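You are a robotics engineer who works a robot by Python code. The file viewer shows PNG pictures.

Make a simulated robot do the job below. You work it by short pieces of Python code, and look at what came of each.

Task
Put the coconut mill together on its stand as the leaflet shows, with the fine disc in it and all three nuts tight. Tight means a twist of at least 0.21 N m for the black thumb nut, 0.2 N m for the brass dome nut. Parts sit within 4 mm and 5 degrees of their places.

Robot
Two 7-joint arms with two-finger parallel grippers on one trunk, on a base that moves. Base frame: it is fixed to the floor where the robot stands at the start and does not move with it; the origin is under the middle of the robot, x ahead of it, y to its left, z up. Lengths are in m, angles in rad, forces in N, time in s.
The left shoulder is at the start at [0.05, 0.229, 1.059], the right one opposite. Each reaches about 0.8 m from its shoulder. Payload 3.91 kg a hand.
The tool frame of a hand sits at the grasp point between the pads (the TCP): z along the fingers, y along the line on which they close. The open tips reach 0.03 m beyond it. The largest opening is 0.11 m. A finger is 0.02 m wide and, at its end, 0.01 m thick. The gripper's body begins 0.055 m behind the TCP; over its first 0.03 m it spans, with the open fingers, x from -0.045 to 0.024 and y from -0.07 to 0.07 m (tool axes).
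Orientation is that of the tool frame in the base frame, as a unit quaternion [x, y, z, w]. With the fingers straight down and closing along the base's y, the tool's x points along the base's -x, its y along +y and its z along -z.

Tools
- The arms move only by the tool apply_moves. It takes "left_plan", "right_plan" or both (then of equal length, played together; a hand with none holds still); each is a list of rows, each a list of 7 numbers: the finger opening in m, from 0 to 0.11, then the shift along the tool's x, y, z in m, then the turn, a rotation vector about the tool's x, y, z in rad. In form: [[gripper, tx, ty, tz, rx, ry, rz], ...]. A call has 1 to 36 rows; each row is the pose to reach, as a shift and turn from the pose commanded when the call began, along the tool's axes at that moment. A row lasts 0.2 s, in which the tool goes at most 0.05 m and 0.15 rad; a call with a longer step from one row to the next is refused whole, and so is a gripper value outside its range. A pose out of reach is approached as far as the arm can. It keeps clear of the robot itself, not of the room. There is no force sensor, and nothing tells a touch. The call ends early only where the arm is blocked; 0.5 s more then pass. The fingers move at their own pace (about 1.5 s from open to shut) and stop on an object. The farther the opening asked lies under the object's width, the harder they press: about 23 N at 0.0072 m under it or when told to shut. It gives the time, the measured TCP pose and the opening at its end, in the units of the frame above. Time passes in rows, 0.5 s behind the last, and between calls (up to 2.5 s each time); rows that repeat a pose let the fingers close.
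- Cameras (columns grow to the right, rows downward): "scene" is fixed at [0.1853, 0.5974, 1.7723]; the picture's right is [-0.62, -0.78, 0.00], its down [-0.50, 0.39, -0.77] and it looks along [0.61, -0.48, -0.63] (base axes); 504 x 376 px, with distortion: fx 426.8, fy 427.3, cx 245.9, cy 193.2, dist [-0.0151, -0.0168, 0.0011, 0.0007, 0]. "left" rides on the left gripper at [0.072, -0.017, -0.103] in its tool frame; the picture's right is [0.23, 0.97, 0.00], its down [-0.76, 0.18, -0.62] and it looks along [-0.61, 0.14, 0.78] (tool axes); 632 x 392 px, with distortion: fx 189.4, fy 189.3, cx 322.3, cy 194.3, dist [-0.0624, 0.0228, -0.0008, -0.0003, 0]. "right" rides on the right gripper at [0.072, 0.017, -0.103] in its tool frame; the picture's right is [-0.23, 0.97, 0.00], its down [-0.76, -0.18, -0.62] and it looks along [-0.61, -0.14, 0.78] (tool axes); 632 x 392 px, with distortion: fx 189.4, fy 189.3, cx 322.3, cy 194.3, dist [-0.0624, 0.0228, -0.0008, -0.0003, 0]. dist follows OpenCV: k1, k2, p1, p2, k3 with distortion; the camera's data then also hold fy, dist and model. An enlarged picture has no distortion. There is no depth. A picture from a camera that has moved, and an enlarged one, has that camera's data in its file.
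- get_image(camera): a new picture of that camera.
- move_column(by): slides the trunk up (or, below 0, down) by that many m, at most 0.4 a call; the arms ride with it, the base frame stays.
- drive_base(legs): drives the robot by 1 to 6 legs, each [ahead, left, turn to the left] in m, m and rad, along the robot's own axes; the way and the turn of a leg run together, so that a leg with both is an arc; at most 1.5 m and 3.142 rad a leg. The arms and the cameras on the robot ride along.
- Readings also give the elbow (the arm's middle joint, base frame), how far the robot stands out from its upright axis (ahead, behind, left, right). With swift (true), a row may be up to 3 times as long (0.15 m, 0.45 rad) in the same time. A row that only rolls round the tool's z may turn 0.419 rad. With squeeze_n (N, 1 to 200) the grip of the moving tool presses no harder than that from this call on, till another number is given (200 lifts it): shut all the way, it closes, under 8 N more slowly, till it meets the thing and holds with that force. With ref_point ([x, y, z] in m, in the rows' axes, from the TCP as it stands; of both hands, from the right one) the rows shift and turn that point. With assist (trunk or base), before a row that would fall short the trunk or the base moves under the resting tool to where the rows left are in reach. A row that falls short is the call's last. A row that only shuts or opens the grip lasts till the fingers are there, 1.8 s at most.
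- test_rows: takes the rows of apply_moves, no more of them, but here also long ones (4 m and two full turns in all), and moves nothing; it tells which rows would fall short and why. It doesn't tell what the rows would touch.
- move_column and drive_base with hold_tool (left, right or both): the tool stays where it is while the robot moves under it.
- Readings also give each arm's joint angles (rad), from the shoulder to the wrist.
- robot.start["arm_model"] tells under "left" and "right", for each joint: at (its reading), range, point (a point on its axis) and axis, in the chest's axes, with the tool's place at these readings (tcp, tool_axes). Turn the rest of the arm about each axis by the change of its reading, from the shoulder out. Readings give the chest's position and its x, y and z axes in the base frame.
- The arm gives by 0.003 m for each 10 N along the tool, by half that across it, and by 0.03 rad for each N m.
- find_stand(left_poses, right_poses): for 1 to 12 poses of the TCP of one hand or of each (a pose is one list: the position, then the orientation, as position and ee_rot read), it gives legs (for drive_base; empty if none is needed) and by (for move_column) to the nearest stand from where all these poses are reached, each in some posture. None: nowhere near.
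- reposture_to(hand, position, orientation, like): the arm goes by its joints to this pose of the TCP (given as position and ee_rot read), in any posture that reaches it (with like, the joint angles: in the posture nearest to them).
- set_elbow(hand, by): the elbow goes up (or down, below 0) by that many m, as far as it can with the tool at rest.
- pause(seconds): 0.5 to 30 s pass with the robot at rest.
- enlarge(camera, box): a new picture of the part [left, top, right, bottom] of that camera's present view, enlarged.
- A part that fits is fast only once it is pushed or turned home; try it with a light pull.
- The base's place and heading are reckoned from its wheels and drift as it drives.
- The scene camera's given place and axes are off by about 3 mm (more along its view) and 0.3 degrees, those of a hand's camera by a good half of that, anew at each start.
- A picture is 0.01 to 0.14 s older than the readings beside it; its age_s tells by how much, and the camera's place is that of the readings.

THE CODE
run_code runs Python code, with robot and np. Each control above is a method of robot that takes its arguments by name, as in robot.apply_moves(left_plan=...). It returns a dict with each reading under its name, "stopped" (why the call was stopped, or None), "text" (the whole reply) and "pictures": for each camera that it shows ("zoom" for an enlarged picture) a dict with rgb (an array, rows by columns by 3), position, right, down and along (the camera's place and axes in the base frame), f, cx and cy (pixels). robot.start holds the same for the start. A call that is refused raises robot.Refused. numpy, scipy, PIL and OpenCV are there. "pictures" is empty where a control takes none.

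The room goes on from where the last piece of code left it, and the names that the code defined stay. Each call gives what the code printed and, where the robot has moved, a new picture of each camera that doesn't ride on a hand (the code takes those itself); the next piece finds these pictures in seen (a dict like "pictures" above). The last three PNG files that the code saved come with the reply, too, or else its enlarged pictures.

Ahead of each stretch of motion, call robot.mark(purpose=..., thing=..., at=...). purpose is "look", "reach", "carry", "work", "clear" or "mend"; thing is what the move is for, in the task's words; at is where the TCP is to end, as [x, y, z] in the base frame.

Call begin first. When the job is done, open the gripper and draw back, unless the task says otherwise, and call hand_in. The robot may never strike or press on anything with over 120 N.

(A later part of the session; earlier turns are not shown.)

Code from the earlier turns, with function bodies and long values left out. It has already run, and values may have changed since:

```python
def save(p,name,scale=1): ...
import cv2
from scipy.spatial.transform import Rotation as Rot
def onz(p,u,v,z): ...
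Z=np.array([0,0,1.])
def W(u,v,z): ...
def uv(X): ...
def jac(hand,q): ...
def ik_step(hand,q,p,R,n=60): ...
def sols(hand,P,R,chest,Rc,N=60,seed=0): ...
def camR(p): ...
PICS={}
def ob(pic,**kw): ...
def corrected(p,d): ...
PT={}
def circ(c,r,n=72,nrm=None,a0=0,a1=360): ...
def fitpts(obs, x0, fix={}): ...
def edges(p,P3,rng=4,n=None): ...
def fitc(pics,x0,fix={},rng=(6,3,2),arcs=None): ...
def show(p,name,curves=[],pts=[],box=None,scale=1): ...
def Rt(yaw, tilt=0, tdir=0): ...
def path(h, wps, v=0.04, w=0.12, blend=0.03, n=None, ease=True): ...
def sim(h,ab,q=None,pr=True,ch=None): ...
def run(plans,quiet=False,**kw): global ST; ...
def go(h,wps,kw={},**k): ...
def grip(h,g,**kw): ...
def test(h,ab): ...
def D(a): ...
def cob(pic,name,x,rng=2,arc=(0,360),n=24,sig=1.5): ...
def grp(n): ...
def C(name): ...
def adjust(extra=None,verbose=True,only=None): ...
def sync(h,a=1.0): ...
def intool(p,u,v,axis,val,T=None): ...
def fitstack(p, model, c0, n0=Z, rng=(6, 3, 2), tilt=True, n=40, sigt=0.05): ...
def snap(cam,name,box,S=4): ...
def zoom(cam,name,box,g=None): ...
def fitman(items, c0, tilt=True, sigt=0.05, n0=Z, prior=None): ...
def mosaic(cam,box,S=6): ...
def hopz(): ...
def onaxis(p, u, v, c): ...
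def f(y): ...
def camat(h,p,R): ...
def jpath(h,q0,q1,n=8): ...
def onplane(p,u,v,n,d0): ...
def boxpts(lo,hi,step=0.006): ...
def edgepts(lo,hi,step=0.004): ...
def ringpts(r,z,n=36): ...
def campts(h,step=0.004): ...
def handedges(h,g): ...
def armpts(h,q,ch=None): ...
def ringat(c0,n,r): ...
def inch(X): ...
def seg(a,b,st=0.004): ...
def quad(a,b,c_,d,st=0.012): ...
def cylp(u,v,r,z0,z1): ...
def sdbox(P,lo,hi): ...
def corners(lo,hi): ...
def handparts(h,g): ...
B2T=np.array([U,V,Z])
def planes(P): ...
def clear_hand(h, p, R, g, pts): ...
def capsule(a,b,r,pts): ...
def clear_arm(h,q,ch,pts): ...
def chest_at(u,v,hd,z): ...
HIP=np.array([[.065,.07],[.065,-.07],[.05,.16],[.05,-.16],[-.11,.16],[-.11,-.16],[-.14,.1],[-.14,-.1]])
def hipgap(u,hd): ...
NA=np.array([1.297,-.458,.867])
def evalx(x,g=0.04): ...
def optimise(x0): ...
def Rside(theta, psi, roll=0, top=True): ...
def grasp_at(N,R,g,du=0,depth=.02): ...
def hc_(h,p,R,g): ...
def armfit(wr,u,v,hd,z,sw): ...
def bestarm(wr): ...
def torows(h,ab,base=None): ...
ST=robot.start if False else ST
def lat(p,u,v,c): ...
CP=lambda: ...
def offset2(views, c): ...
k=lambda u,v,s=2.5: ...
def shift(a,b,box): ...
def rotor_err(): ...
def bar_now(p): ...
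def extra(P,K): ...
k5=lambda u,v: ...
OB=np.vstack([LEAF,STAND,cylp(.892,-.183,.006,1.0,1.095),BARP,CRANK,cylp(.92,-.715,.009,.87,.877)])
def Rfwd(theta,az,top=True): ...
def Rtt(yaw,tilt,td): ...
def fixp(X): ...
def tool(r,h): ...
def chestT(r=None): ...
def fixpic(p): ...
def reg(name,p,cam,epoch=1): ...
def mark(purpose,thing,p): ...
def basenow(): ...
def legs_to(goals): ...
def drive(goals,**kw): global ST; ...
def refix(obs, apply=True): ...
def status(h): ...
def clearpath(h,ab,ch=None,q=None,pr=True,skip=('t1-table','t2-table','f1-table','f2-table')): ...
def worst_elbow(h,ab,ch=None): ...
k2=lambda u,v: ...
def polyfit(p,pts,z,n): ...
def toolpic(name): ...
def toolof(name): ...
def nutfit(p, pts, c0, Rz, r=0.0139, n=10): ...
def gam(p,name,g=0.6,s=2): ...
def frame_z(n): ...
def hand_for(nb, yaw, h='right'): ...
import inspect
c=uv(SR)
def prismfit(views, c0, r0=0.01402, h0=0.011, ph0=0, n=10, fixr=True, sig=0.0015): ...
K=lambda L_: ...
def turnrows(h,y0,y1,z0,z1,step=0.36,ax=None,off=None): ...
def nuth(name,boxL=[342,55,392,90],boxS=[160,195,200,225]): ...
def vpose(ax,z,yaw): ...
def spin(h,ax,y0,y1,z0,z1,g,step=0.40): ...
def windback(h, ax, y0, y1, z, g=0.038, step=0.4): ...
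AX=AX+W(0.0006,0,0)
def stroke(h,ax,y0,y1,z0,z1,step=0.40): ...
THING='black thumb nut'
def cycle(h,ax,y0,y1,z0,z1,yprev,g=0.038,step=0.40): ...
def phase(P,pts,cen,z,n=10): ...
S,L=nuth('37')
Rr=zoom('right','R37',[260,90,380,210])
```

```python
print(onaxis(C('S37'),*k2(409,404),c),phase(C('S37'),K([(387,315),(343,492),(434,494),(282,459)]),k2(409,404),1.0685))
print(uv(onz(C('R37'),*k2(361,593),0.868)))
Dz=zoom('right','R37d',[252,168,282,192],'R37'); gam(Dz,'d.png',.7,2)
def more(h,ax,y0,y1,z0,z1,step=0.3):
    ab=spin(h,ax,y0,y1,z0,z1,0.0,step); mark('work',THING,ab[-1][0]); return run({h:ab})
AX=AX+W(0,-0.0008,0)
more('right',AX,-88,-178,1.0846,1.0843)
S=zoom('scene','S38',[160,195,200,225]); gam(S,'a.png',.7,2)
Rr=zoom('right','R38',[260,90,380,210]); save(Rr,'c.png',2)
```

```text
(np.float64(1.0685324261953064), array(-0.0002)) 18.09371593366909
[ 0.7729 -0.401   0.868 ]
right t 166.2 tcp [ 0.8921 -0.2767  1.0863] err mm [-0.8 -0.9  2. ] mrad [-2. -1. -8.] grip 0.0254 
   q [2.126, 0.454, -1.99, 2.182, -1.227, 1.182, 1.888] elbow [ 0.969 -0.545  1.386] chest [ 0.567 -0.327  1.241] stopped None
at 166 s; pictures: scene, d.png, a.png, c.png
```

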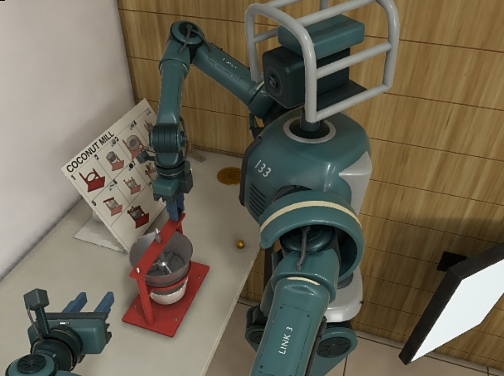

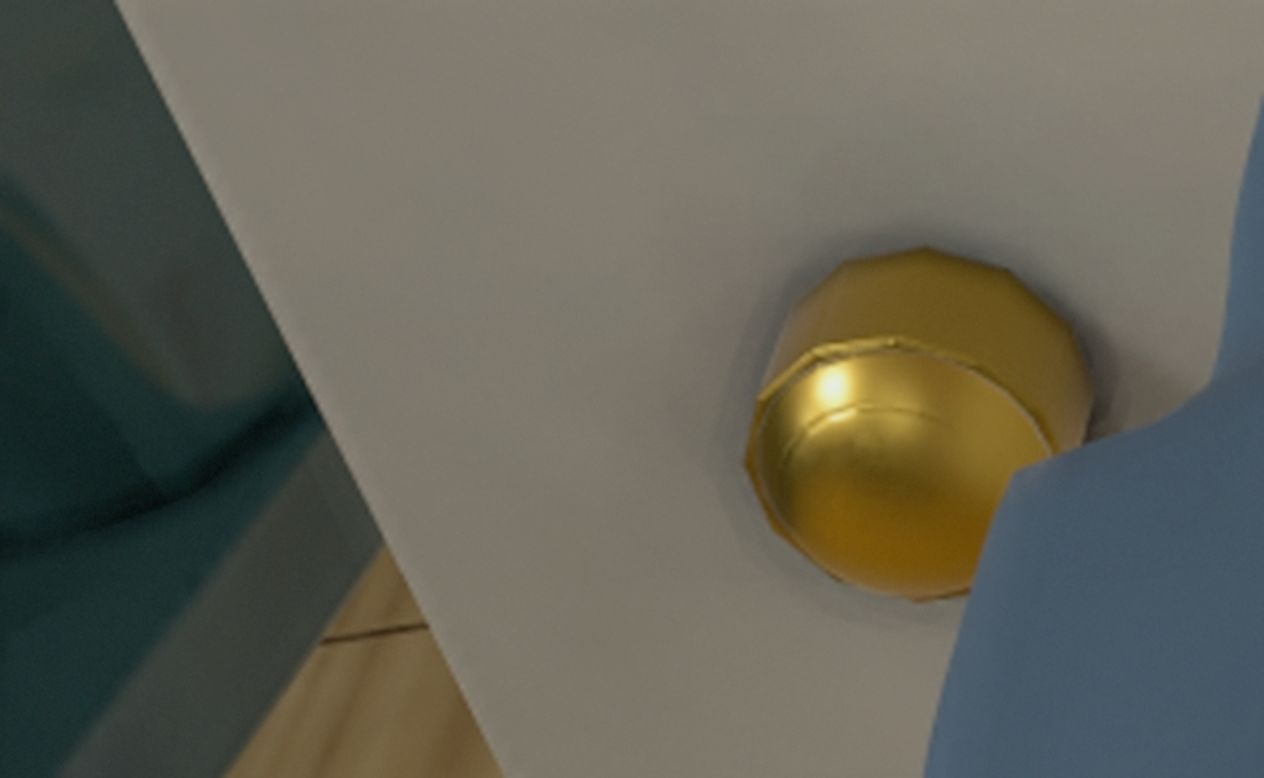

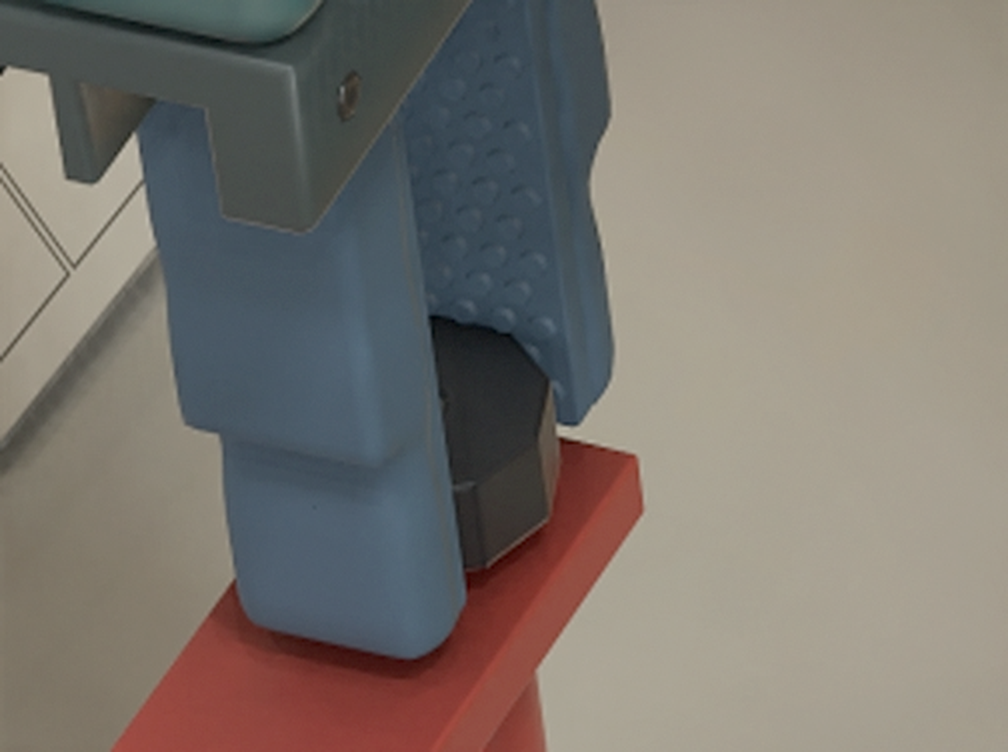

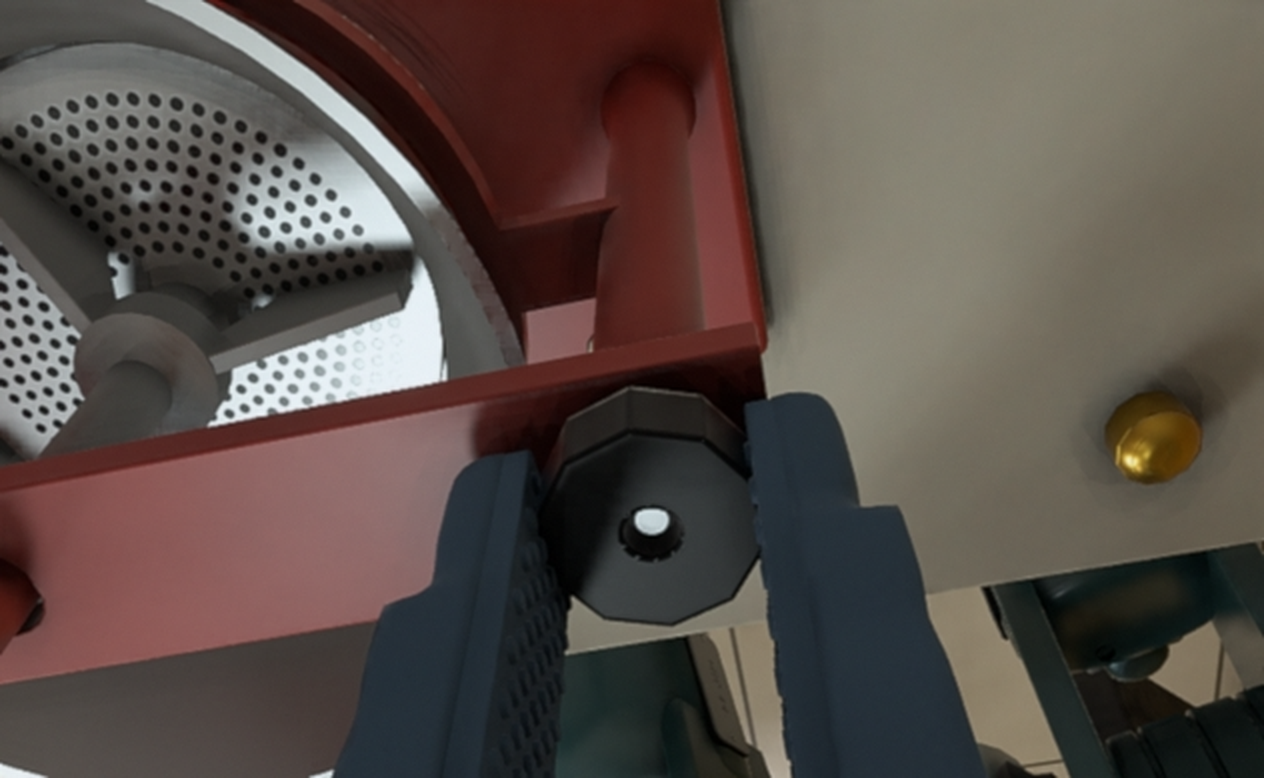

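```python
Dz=zoom('right','R38d',[382,143,410,167],'R38'); gam(Dz,'d.png',.7,2)
more('right',AX,-178,-232,1.0843,1.0841)
S=zoom('scene','S39',[160,195,200,225]); gam(S,'a.png',.7,2)
Rr=zoom('right','R39',[260,90,380,210]); save(Rr,'c.png',2)
```

```text
right t 167.6 tcp [ 0.8905 -0.2754  1.086 ] err mm [-2.4  0.4  1.9] mrad [ 1. -1. -6.] grip 0.0254 
   q [2.231, 0.405, -2.091, 2.178, -1.154, 1.079, 2.786] elbow [ 0.954 -0.537  1.409] chest [ 0.566 -0.325  1.239] stopped None
at 168 s; pictures: scene, d.png, a.png, c.png
```

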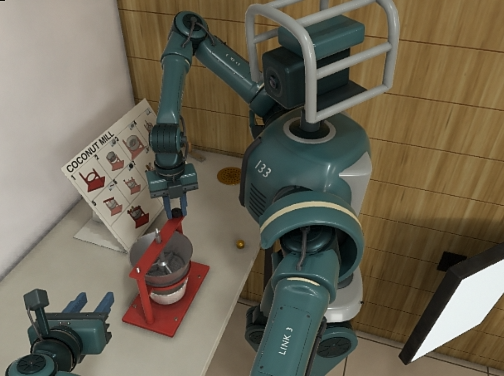

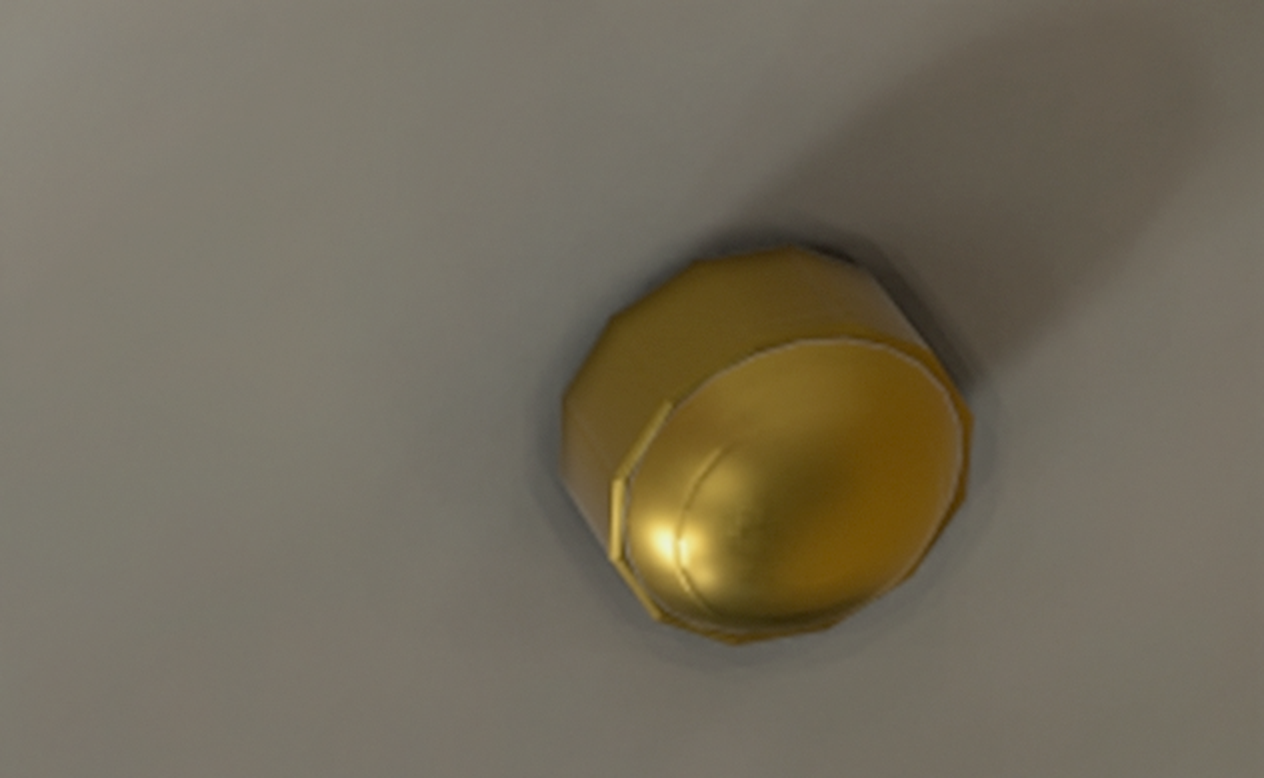

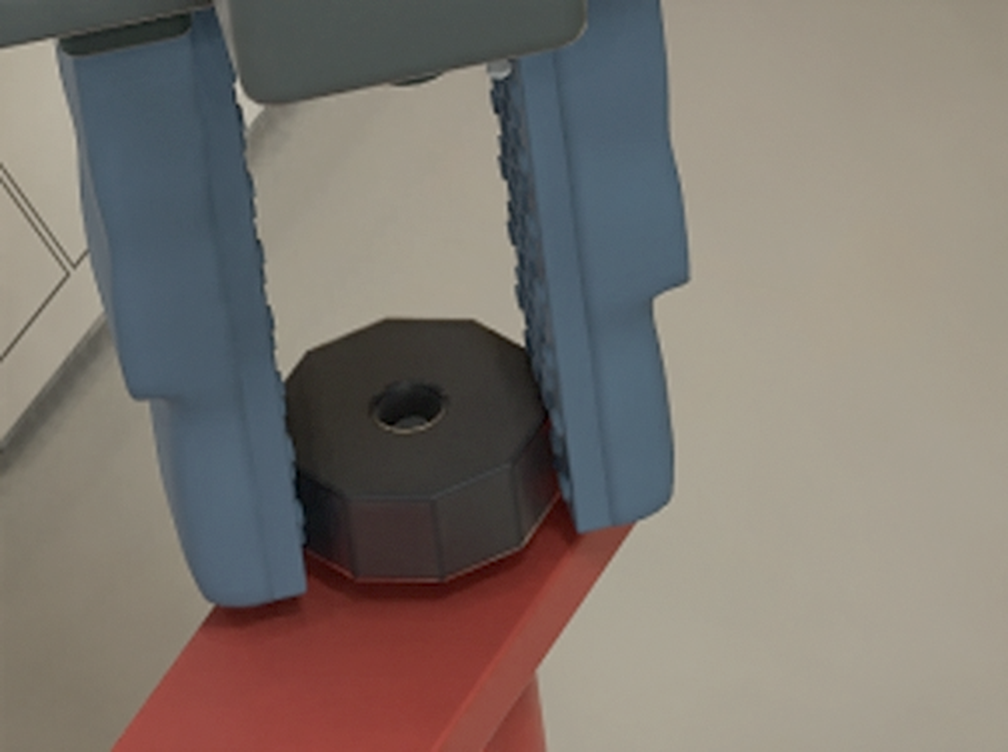

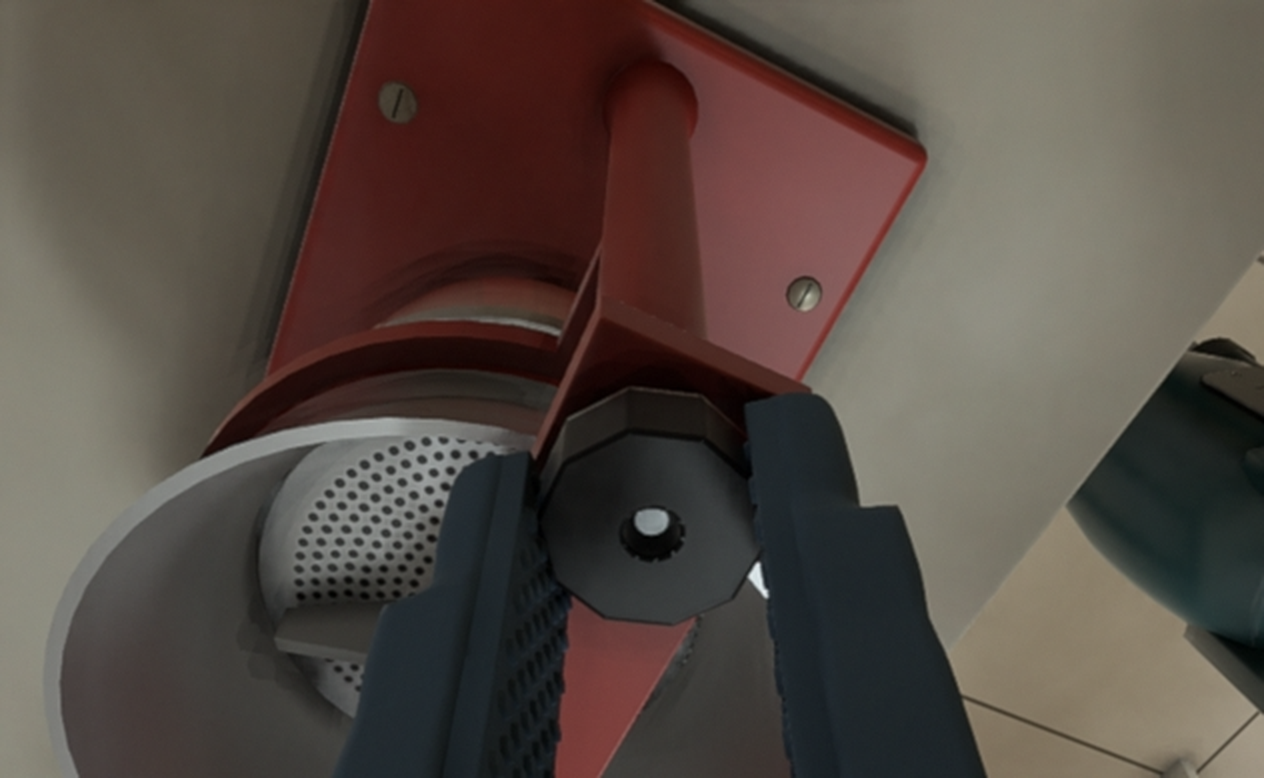

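```python
print(onaxis(C('S39'),*k2(409,407),c))
cycle('right',AX,-52,-142,1.0846,1.0843,-232,step=0.3)
S=zoom('scene','S40',[160,195,200,225]); gam(S,'a.png',.7,2)
Rr=zoom('right','R40',[260,90,380,210]); save(Rr,'c.png',2)
```

```text
(np.float64(1.0681470497646037), array(-0.0001))
right t 173.2 tcp [ 0.8939 -0.276   1.086 ] err mm [ 1.  -0.2  1.7] mrad [ 0. -4.  5.] grip 0.025 
   q [2.063, 0.476, -1.929, 2.182, -1.269, 1.237, 1.271] elbow [ 0.973 -0.552  1.369] chest [ 0.567 -0.326  1.24 ] stopped None
at 173 s; pictures: scene, a.png, c.png
```

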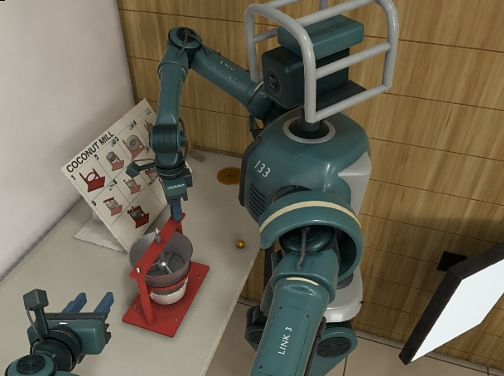

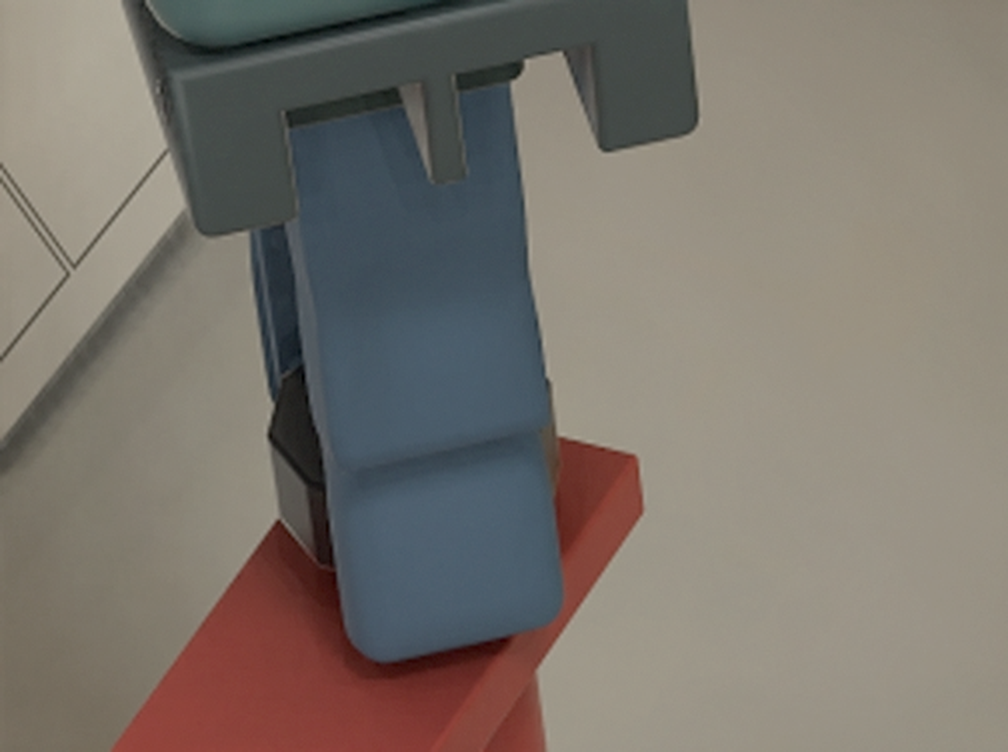

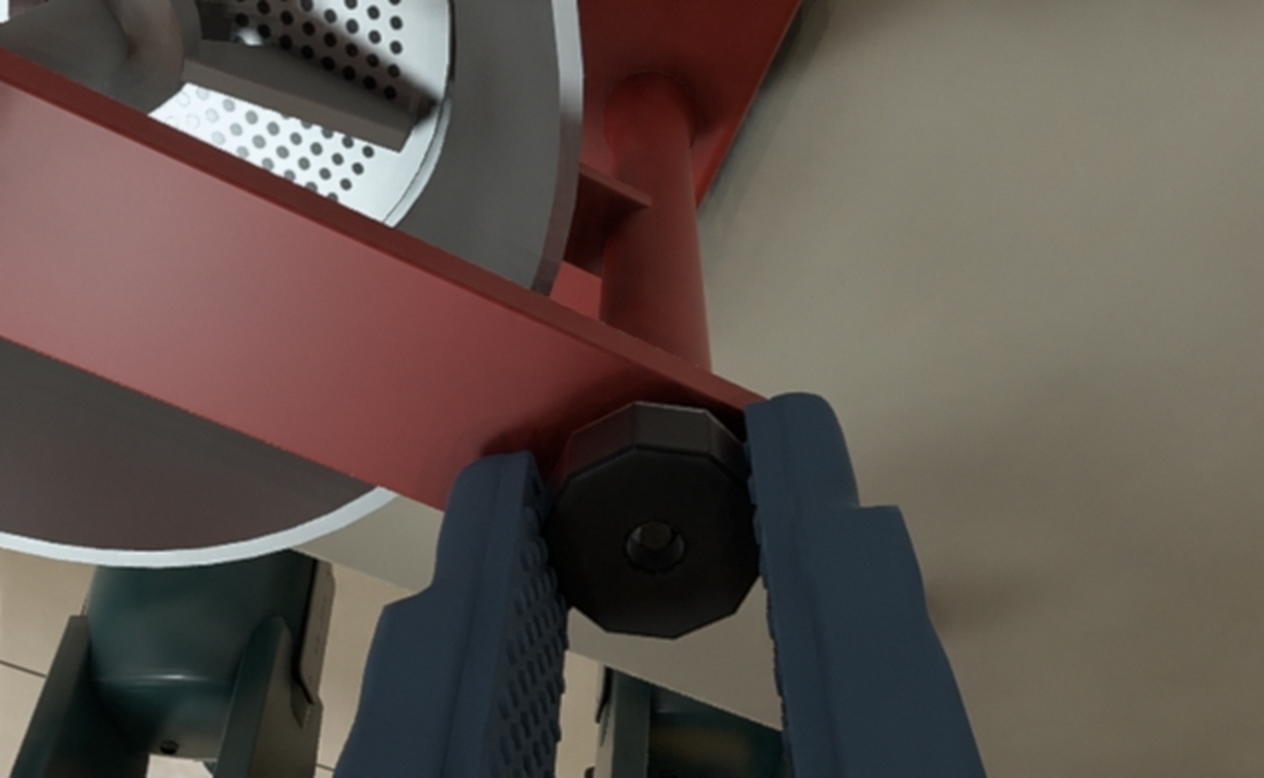

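```python
more('right',AX,-142,-196,1.0843,1.0842,step=0.25)
S=zoom('scene','S41',[160,195,200,225]); gam(S,'a.png',.7,2)
Rr=zoom('right','R41',[260,90,380,210]); save(Rr,'c.png',2)
```

```text
right t 174.5 tcp [ 0.8929 -0.2761  1.0853] err mm [-0.  -0.3  1.1] mrad [ 2. -5.  4.] grip 0.0262 
   q [2.147, 0.445, -2.016, 2.183, -1.223, 1.152, 2.19] elbow [ 0.967 -0.541  1.388] chest [ 0.567 -0.326  1.241] stopped None
at 174 s; pictures: scene, a.png, c.png
```

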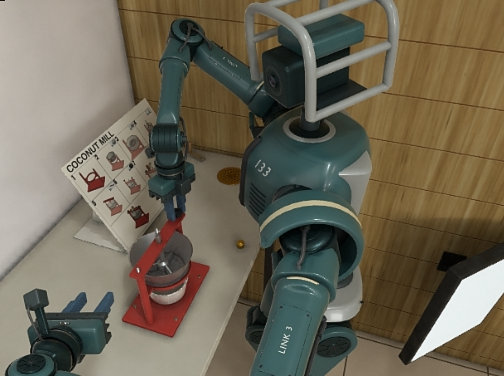

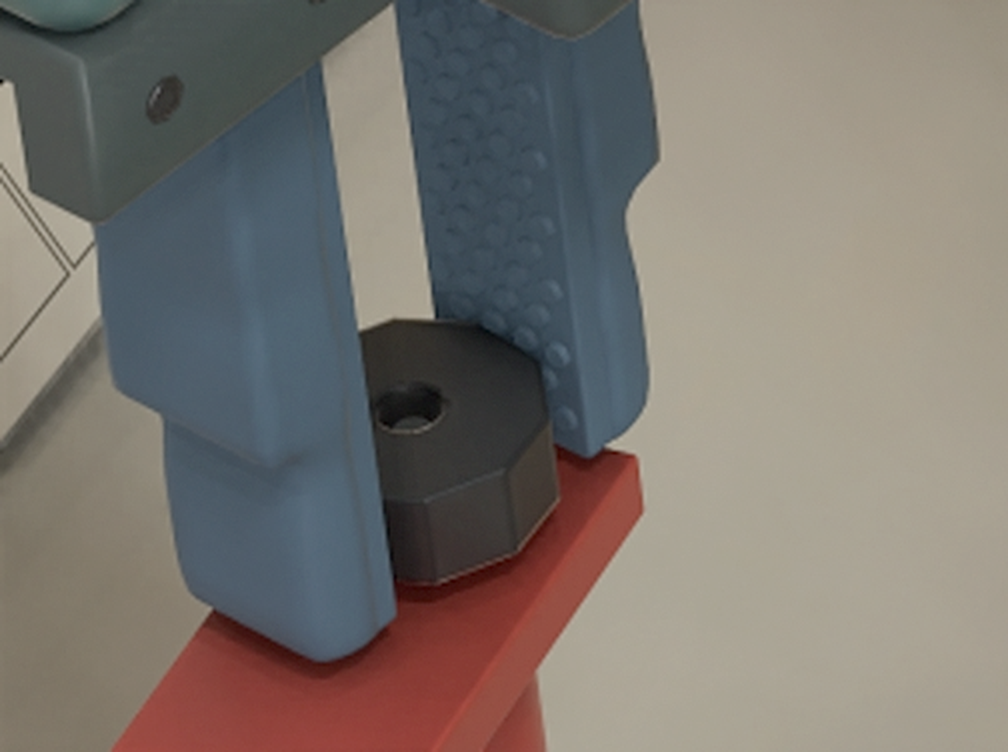

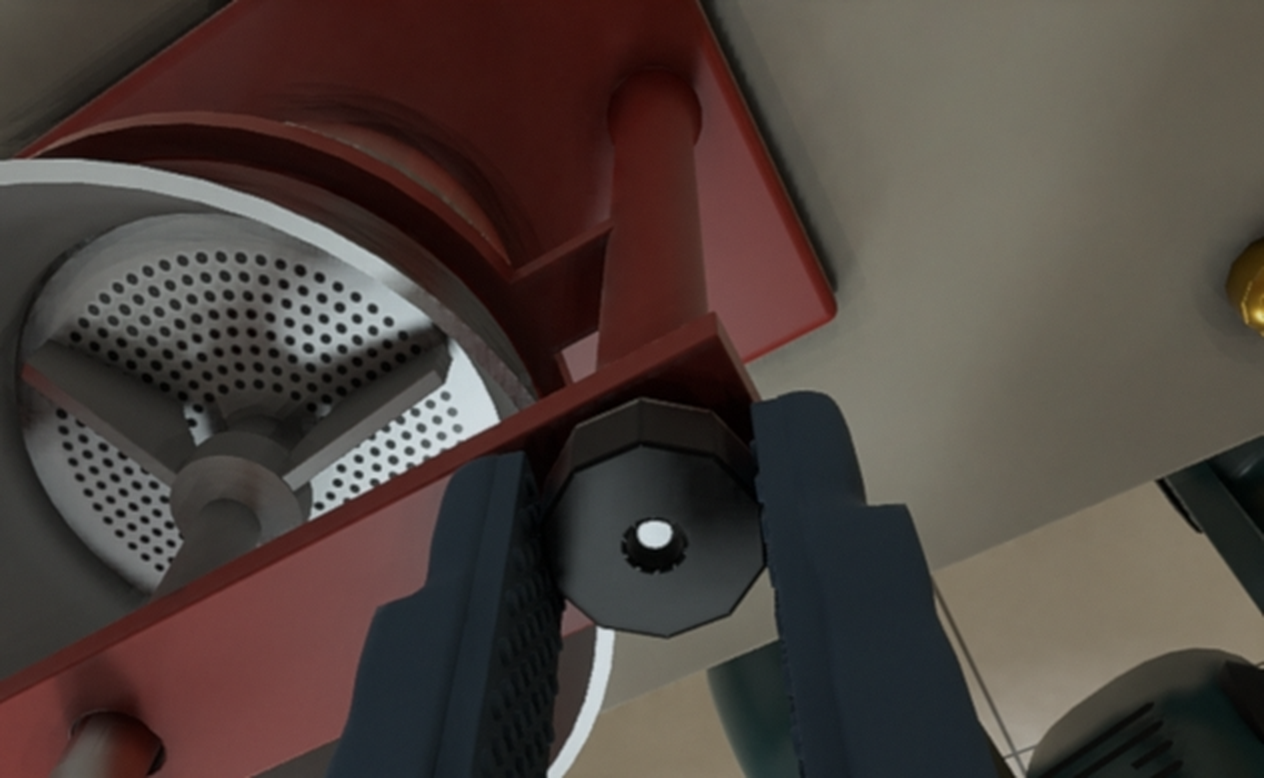

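```python
def sub(a,b,box):
    A=cv2.cvtColor(np.asarray(PICS[a]['rgb']),cv2.COLOR_RGB2GRAY).astype(np.float32);B=cv2.cvtColor(np.asarray(PICS[b]['rgb']),cv2.COLOR_RGB2GRAY).astype(np.float32)
    x0,y0,x1,y1=[int(v/2) for v in box]; m=14
    T=cv2.resize(A[y0:y1,x0:x1],None,fx=8,fy=8,interpolation=cv2.INTER_CUBIC); I=cv2.resize(B[y0-m:y1+m,x0-m:x1+m],None,fx=8,fy=8,interpolation=cv2.INTER_CUBIC)
    r=cv2.matchTemplate(I,T,cv2.TM_CCOEFF_NORMED); _,mx,_,loc=cv2.minMaxLoc(r); return np.round((np.array(loc)/8-m)*2,2),round(mx,2)
for n in ['S33','S34','S35','S36','S37','S39','S41']:
    print(n,sub('S37',n,[378,392,452,440]),sub('S37',n,[590,430,660,520]) )
print(phase(C('S41'),K([(393,319),(428,501),(507,469),(549,418)]),k2(409,408),1.068),phase(C('S39'),K([(388,319),(473,320),(308,351),(346,496),(435,498),(512,464)]),k2(409,407),1.068))
def inhand(nm,pts,cen):
    t=toolpic(nm); a=[]
    for q in pts:
        X=onplane(t,*k2(*q),np.array([0,0,1.]),0.018)-onplane(t,*k2(*cen),np.array([0,0,1.]),0.018); a.append(np.arctan2(X[1],X[0]))
    return np.degrees(np.angle(np.exp(10j*np.array(a)).mean())/10)%36
print('R39',inhand('R39',[(628,431),(706,440),(671,624),(605,619),(555,583)],(652,533)))
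print('R40',inhand('R40',[(636,447),(711,455),(675,638),(608,631),(560,593)],(655,546)))
print('R41',inhand('R41',[(642,443),(716,457),(666,636),(601,626),(728,614),(573,471)],(655,545)))
```

```text
S33 (array([ -2.75, -18.5 ]), 0.85) (array([-26., -28.]), 0.15)
S34 (array([ -2. , -11.5]), 0.87) (array([-13.75,  12.5 ]), 0.85)
S35 (array([-0.75, -5.25]), 0.89) (array([-9.75,  6.5 ]), 0.85)
S36 (array([-0.5 , -3.25]), 0.93) (array([-23.75,  28.  ]), 0.52)
S37 (array([0., 0.]), 1.0) (array([0., 0.]), 1.0)
S39 (array([0.  , 3.25]), 0.95) (array([-14. ,  14.5]), 0.81)
S41 (array([1.  , 3.75]), 0.86) (array([-23.75,  28.  ]), 0.57)
15.106110900772071 18.230703026481443
R39 2.06784112778035
R40 2.772649785307909
R41 6.805250789382943
at 174 s; pictures: none, as the robot has not moved
```

```python
Sa=zoom('scene','S41z',[168,204,188,219]); gam(Sa,'b.png',.6,2)
more('right',AX,-196,-216,1.0842,1.0842,step=0.15)
S=zoom('scene','S42z',[168,204,188,219]); gam(S,'a.png',.6,2)
Rr=zoom('right','R42',[260,90,380,210]); save(Rr,'c.png',2)
```

```text
right t 175.5 tcp [ 0.8913 -0.2754  1.0851] err mm [-1.6  0.3  0.9] mrad [-0. -7. 14.] grip 0.0263 
   q [2.194, 0.421, -2.059, 2.183, -1.19, 1.11, 2.512] elbow [ 0.959 -0.541  1.398] chest [ 0.566 -0.327  1.24 ] stopped None
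at 176 s; pictures: scene, b.png, a.png, c.png
```

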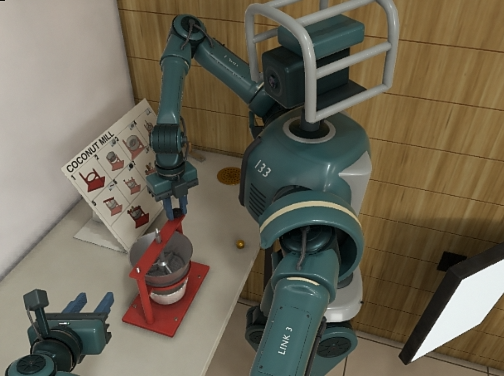

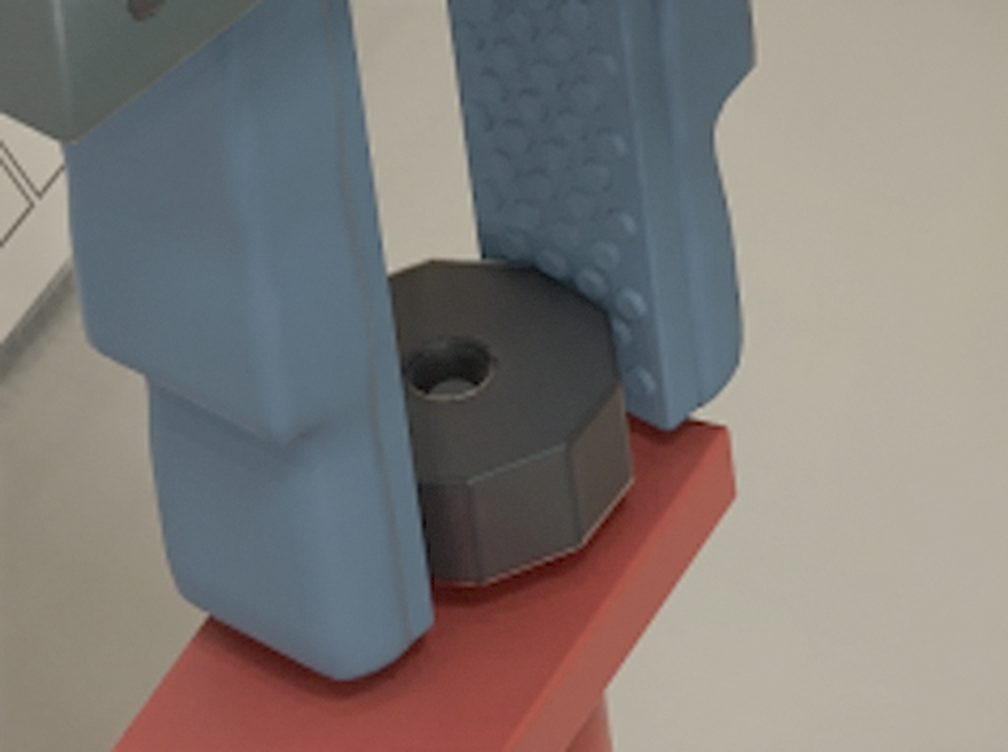

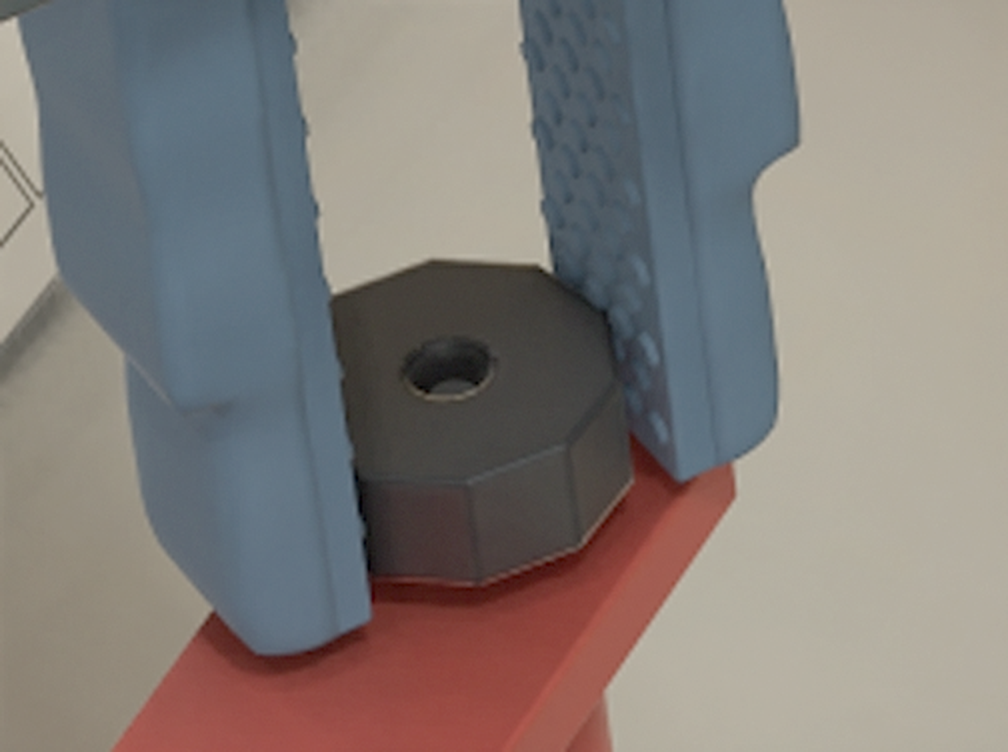

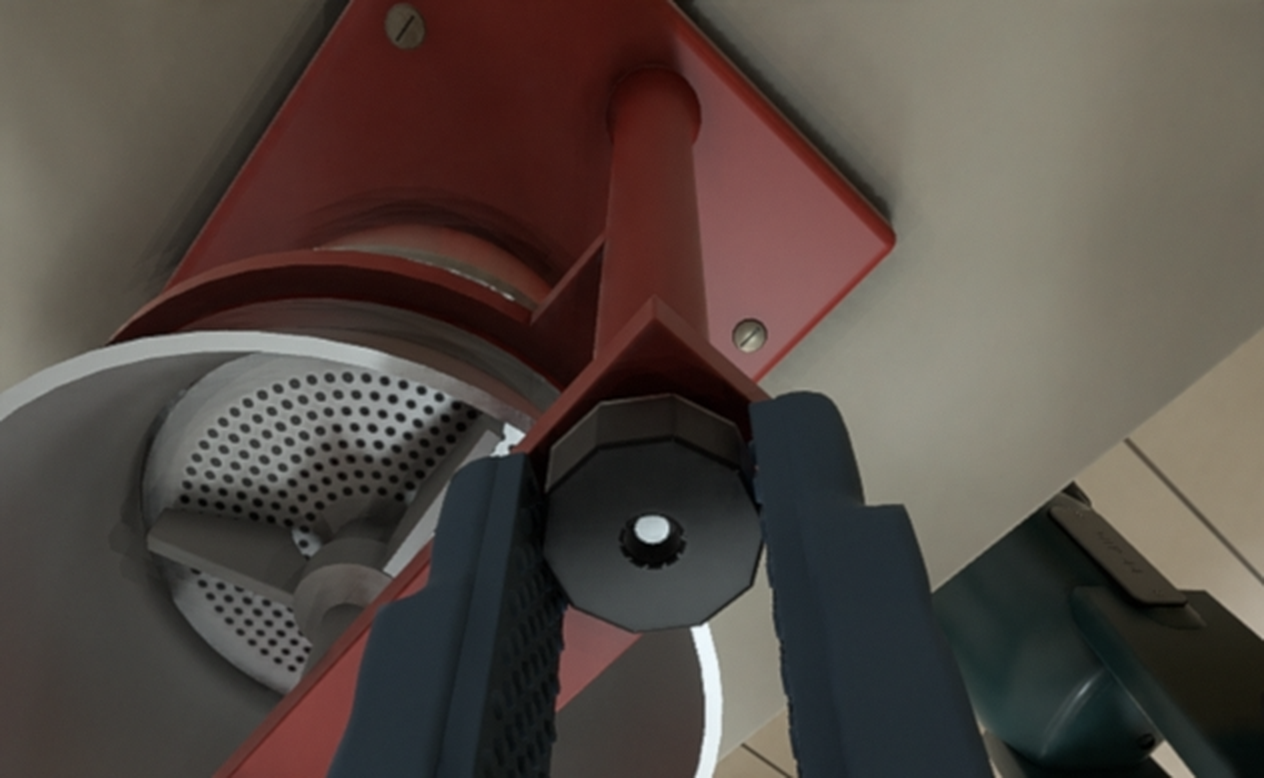

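```python
print(OB if not callable(OB) else '', B2T, NA)
print({k_:uv(v_).round(4).tolist() for k_,v_ in PT.items()})
```

```text
[[ 1.064  -0.269   0.862 ]
 [ 1.0638 -0.281   0.862 ]
 [ 1.0636 -0.293   0.862 ]
 ...
 [ 0.9136 -0.7214  0.87  ]
 [ 0.92   -0.724   0.87  ]
 [ 0.9264 -0.7214  0.87  ]] [[ 0.843  0.538  0.   ]
 [-0.538  0.843  0.   ]
 [ 0.     0.     1.   ]] [ 1.297 -0.458  0.867]
{'studL': [0.8916, -0.0893, 1.0648], 'studR': [0.8928, -0.2771, 1.0646], 'sNL': [0.8344, -0.1135, 0.8722], 'sNR': [0.8358, -0.2537, 0.8721], 'sFL': [0.9486, -0.1128, 0.8722], 'fine': [1.0878, -0.0929, 0.8776], 'coarse': [0.9199, -0.7141, 0.8776], 'bh1': [0.7813, -0.6886, 0.8677], 'bh2': [0.7765, -0.5949, 0.8677], 'bh3': [0.7718, -0.5012, 0.8676], 'crh': [1.0606, -0.7687, 0.8697], 'rtip': [0.8627, -0.3697, 0.9968], 'lfBL': [1.0656, -0.269, 0.8639], 'lfBR': [1.0584, -0.688, 0.8644], 'tcorner': [0.7278, -0.835, 0.8564], 'lfTL': [1.2211, -0.2772, 1.1193], 'bl1': [0.908, -0.3551, 0.8708], 'bl2': [0.8533, -0.4151, 0.8711], 'bl3': [0.8281, -0.3394, 0.8705], 'sFR': [0.9497, -0.2527, 0.8723], 'fin1': [1.2442, -0.3527, 0.8624], 'footL': [1.2554, -0.2712, 0.8613], 'wc2': [1.3592, -0.8446, 1.0255], 'nutA': [1.2965, -0.4571, 0.8734], 'hub': [0.8907, -0.182, 0.9739], 'tip': [0.8916, -0.1819, 1.0942], 'h17C': [0.8922, -0.1834, 1.112], 'h17L': [0.8911, -0.0895, 1.1122], 'h18C': [0.8921, -0.1831, 1.0838], 'h18L': [0.8918, -0.0892, 1.0841], 'cr1': [1.0554, -0.7558, 0.8677], 'cr2': [1.0472, -0.7773, 0.8678], 'cr3': [1.1404, -0.7929, 0.8651], 'knob': [1.1242, -0.7974, 0.9087]}
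at 176 s; pictures: none, as the robot has not moved
```

```python
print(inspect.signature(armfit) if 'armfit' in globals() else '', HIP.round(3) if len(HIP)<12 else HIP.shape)
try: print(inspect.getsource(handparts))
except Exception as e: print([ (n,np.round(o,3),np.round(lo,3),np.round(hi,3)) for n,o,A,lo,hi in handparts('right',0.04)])
cd=np.radians(-23.7); cdir=np.array([np.cos(cd),np.sin(cd),0]); hole=np.array([1.0606,-0.7687,0.867])
def crank_pose(s,lean,pitch=0,g=0.04):
    # lean: fingers towards the wall about the crank's axis
    R=B2T@Rt(-23.7); side=np.array([cdir[1],-cdir[0],0])
    R=Rot.from_rotvec(np.cross(-Z,side)*np.radians(lean)).as_matrix()@Rot.from_rotvec(np.cross(-Z,cdir)*np.radians(pitch)).as_matrix()@R
    tip=hole+cdir*s; tip[2]=0.8615; return tip-R[:,2]*0.029,R
for s in (0.022,0.03):
  for lean in (0,4,8):
    for pitch in (0,10):
        p,R=crank_pose(s,lean,pitch); ca=clear_hand('right',p,R,0.036,OB); print(s,lean,pitch,p.round(3),{k_:round(v_*1000) for k_,v_ in ca.items() if v_<0.02 and 'wall' in k_},
         [worst_elbow('right',[(B2T.T@p,B2T.T@R,0)],ch)[0] for ch in (None,chest_at(.525,-.24,0,1.15),chest_at(.55,-.27,0,1.15))])
print([ (hd,round(.727-.055-(.727-hipgap(0,hd)),3)) for hd in (21,10,0,-30,-45,-60,-75,-90)])
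```

```text
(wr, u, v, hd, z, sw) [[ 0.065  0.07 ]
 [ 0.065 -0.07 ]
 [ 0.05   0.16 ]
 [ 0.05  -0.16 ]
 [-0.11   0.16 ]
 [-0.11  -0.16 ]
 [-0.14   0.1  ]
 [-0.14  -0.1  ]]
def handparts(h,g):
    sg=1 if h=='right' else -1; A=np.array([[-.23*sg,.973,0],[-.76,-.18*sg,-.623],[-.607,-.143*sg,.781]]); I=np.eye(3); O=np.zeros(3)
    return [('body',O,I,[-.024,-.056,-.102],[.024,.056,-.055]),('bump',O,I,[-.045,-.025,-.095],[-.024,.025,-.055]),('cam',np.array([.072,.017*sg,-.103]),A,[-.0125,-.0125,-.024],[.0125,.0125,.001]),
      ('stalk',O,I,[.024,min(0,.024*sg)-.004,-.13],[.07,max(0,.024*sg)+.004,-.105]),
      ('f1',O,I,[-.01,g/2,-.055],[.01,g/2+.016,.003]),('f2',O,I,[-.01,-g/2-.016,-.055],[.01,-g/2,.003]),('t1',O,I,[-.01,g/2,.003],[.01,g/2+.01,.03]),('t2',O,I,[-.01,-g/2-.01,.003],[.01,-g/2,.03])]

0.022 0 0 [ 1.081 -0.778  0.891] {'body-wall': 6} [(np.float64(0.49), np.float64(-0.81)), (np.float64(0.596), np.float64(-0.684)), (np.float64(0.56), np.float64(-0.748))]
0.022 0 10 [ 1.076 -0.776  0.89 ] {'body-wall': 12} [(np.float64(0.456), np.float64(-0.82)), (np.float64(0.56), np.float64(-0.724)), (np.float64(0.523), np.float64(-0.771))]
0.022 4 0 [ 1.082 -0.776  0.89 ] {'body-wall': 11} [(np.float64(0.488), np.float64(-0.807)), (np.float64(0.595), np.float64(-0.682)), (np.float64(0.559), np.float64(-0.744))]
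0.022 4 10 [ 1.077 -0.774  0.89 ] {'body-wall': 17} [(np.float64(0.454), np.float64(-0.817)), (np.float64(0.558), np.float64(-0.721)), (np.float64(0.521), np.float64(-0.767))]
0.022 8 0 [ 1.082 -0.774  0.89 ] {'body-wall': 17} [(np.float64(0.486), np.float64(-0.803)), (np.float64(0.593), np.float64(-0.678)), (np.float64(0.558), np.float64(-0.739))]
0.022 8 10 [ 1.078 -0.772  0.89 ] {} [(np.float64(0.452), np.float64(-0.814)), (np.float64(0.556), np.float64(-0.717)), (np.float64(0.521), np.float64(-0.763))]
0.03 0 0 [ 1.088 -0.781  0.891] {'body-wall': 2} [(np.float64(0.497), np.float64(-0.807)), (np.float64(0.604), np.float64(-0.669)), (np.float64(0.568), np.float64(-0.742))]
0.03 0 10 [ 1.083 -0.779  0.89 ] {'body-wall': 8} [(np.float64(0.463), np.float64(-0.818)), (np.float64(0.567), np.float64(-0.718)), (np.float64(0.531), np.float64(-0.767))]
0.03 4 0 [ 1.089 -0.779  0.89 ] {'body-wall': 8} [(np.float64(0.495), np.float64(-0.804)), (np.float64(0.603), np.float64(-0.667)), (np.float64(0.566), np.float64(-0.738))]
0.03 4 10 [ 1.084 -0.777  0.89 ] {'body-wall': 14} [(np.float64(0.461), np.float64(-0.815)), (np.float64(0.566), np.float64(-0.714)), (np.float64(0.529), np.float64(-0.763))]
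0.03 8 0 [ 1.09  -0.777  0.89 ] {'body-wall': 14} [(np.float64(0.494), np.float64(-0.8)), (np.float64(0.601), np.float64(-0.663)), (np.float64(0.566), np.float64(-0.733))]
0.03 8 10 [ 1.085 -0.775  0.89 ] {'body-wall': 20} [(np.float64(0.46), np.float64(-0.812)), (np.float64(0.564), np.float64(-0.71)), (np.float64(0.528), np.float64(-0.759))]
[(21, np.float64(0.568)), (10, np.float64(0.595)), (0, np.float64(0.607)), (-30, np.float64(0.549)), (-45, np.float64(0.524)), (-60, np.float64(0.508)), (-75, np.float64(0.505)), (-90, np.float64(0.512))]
at 176 s; pictures: none, as the robot has not moved
```

```python
sc=robot.get_image(camera='scene')['pictures']['scene']; reg('S43',sc,'scene',1)
b,a=basenow(); Rb=Rot.from_euler('z',a).as_matrix()
def rect(x0,x1,y0,y1,z): 
    t=np.linspace(0,1,40)[:,None]; c_=np.array([[x0,y0,z],[x1,y0,z],[x1,y1,z],[x0,y1,z]]); return np.vstack([c_[i]*(1-t)+c_[(i+1)%4]*t for i in range(4)])
show(C('S43'),'a.png',curves=[b+rect(-.32,.32,-.33,.33,.2)@Rb.T],scale=2.5)
print(ST['text'][:1500])
print(list(PICS)[:20])
save(robot.start['pictures']['scene'],'b.png',2.5)
```

```text
time_s: 175.5
left_position: [0.6919, 0.5332, 1.1479]
left_ee_rot: [0.786, -0.261, 0.514, 0.223]
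left_gripper_width: 0.0396
left_joint angles: [1.309, 1.278, -1.311, 1.621, 2.672, -1.356, 1.759]
left_elbow: [0.3263, 0.4647, 1.2159]
right_position: [0.8977, 0.2483, 1.0851]
right_ee_rot: [1.0, -0.021, 0.003, -0.002]
right_gripper_width: 0.0263
right_joint angles: [2.194, 0.421, -2.059, 2.183, -1.19, 1.11, 2.512]
right_elbow: [1.0984, 0.0614, 1.3982]
right joints allow a turn about the tool's z of: [1.047, -5.585]
trunk travel left (down, up): [-0.46, 0.043]
robot x, y, heading: [0.6517, 0.0323, 0.937]
stands out: [0.495, 0.295, 0.58, 0.406]
chest position: [0.6518, 0.0293, 1.2402]
chest axes: [[0.5929, 0.8053, 0.0], [-0.8053, 0.5929, -0.0002], [-0.0002, 0.0001, 1.0]]
['M0', 'R1', 'L1', 'R2', 'R2r', 'R2t', 'S3', 'R3', 'R4', 'R5', 'R6', 'R7', 'R7z', 'S7', 'S8', 'tmp', 'R9', 'S9', 'L2', 'L2a']
at 176 s; pictures: a.png, b.png
```

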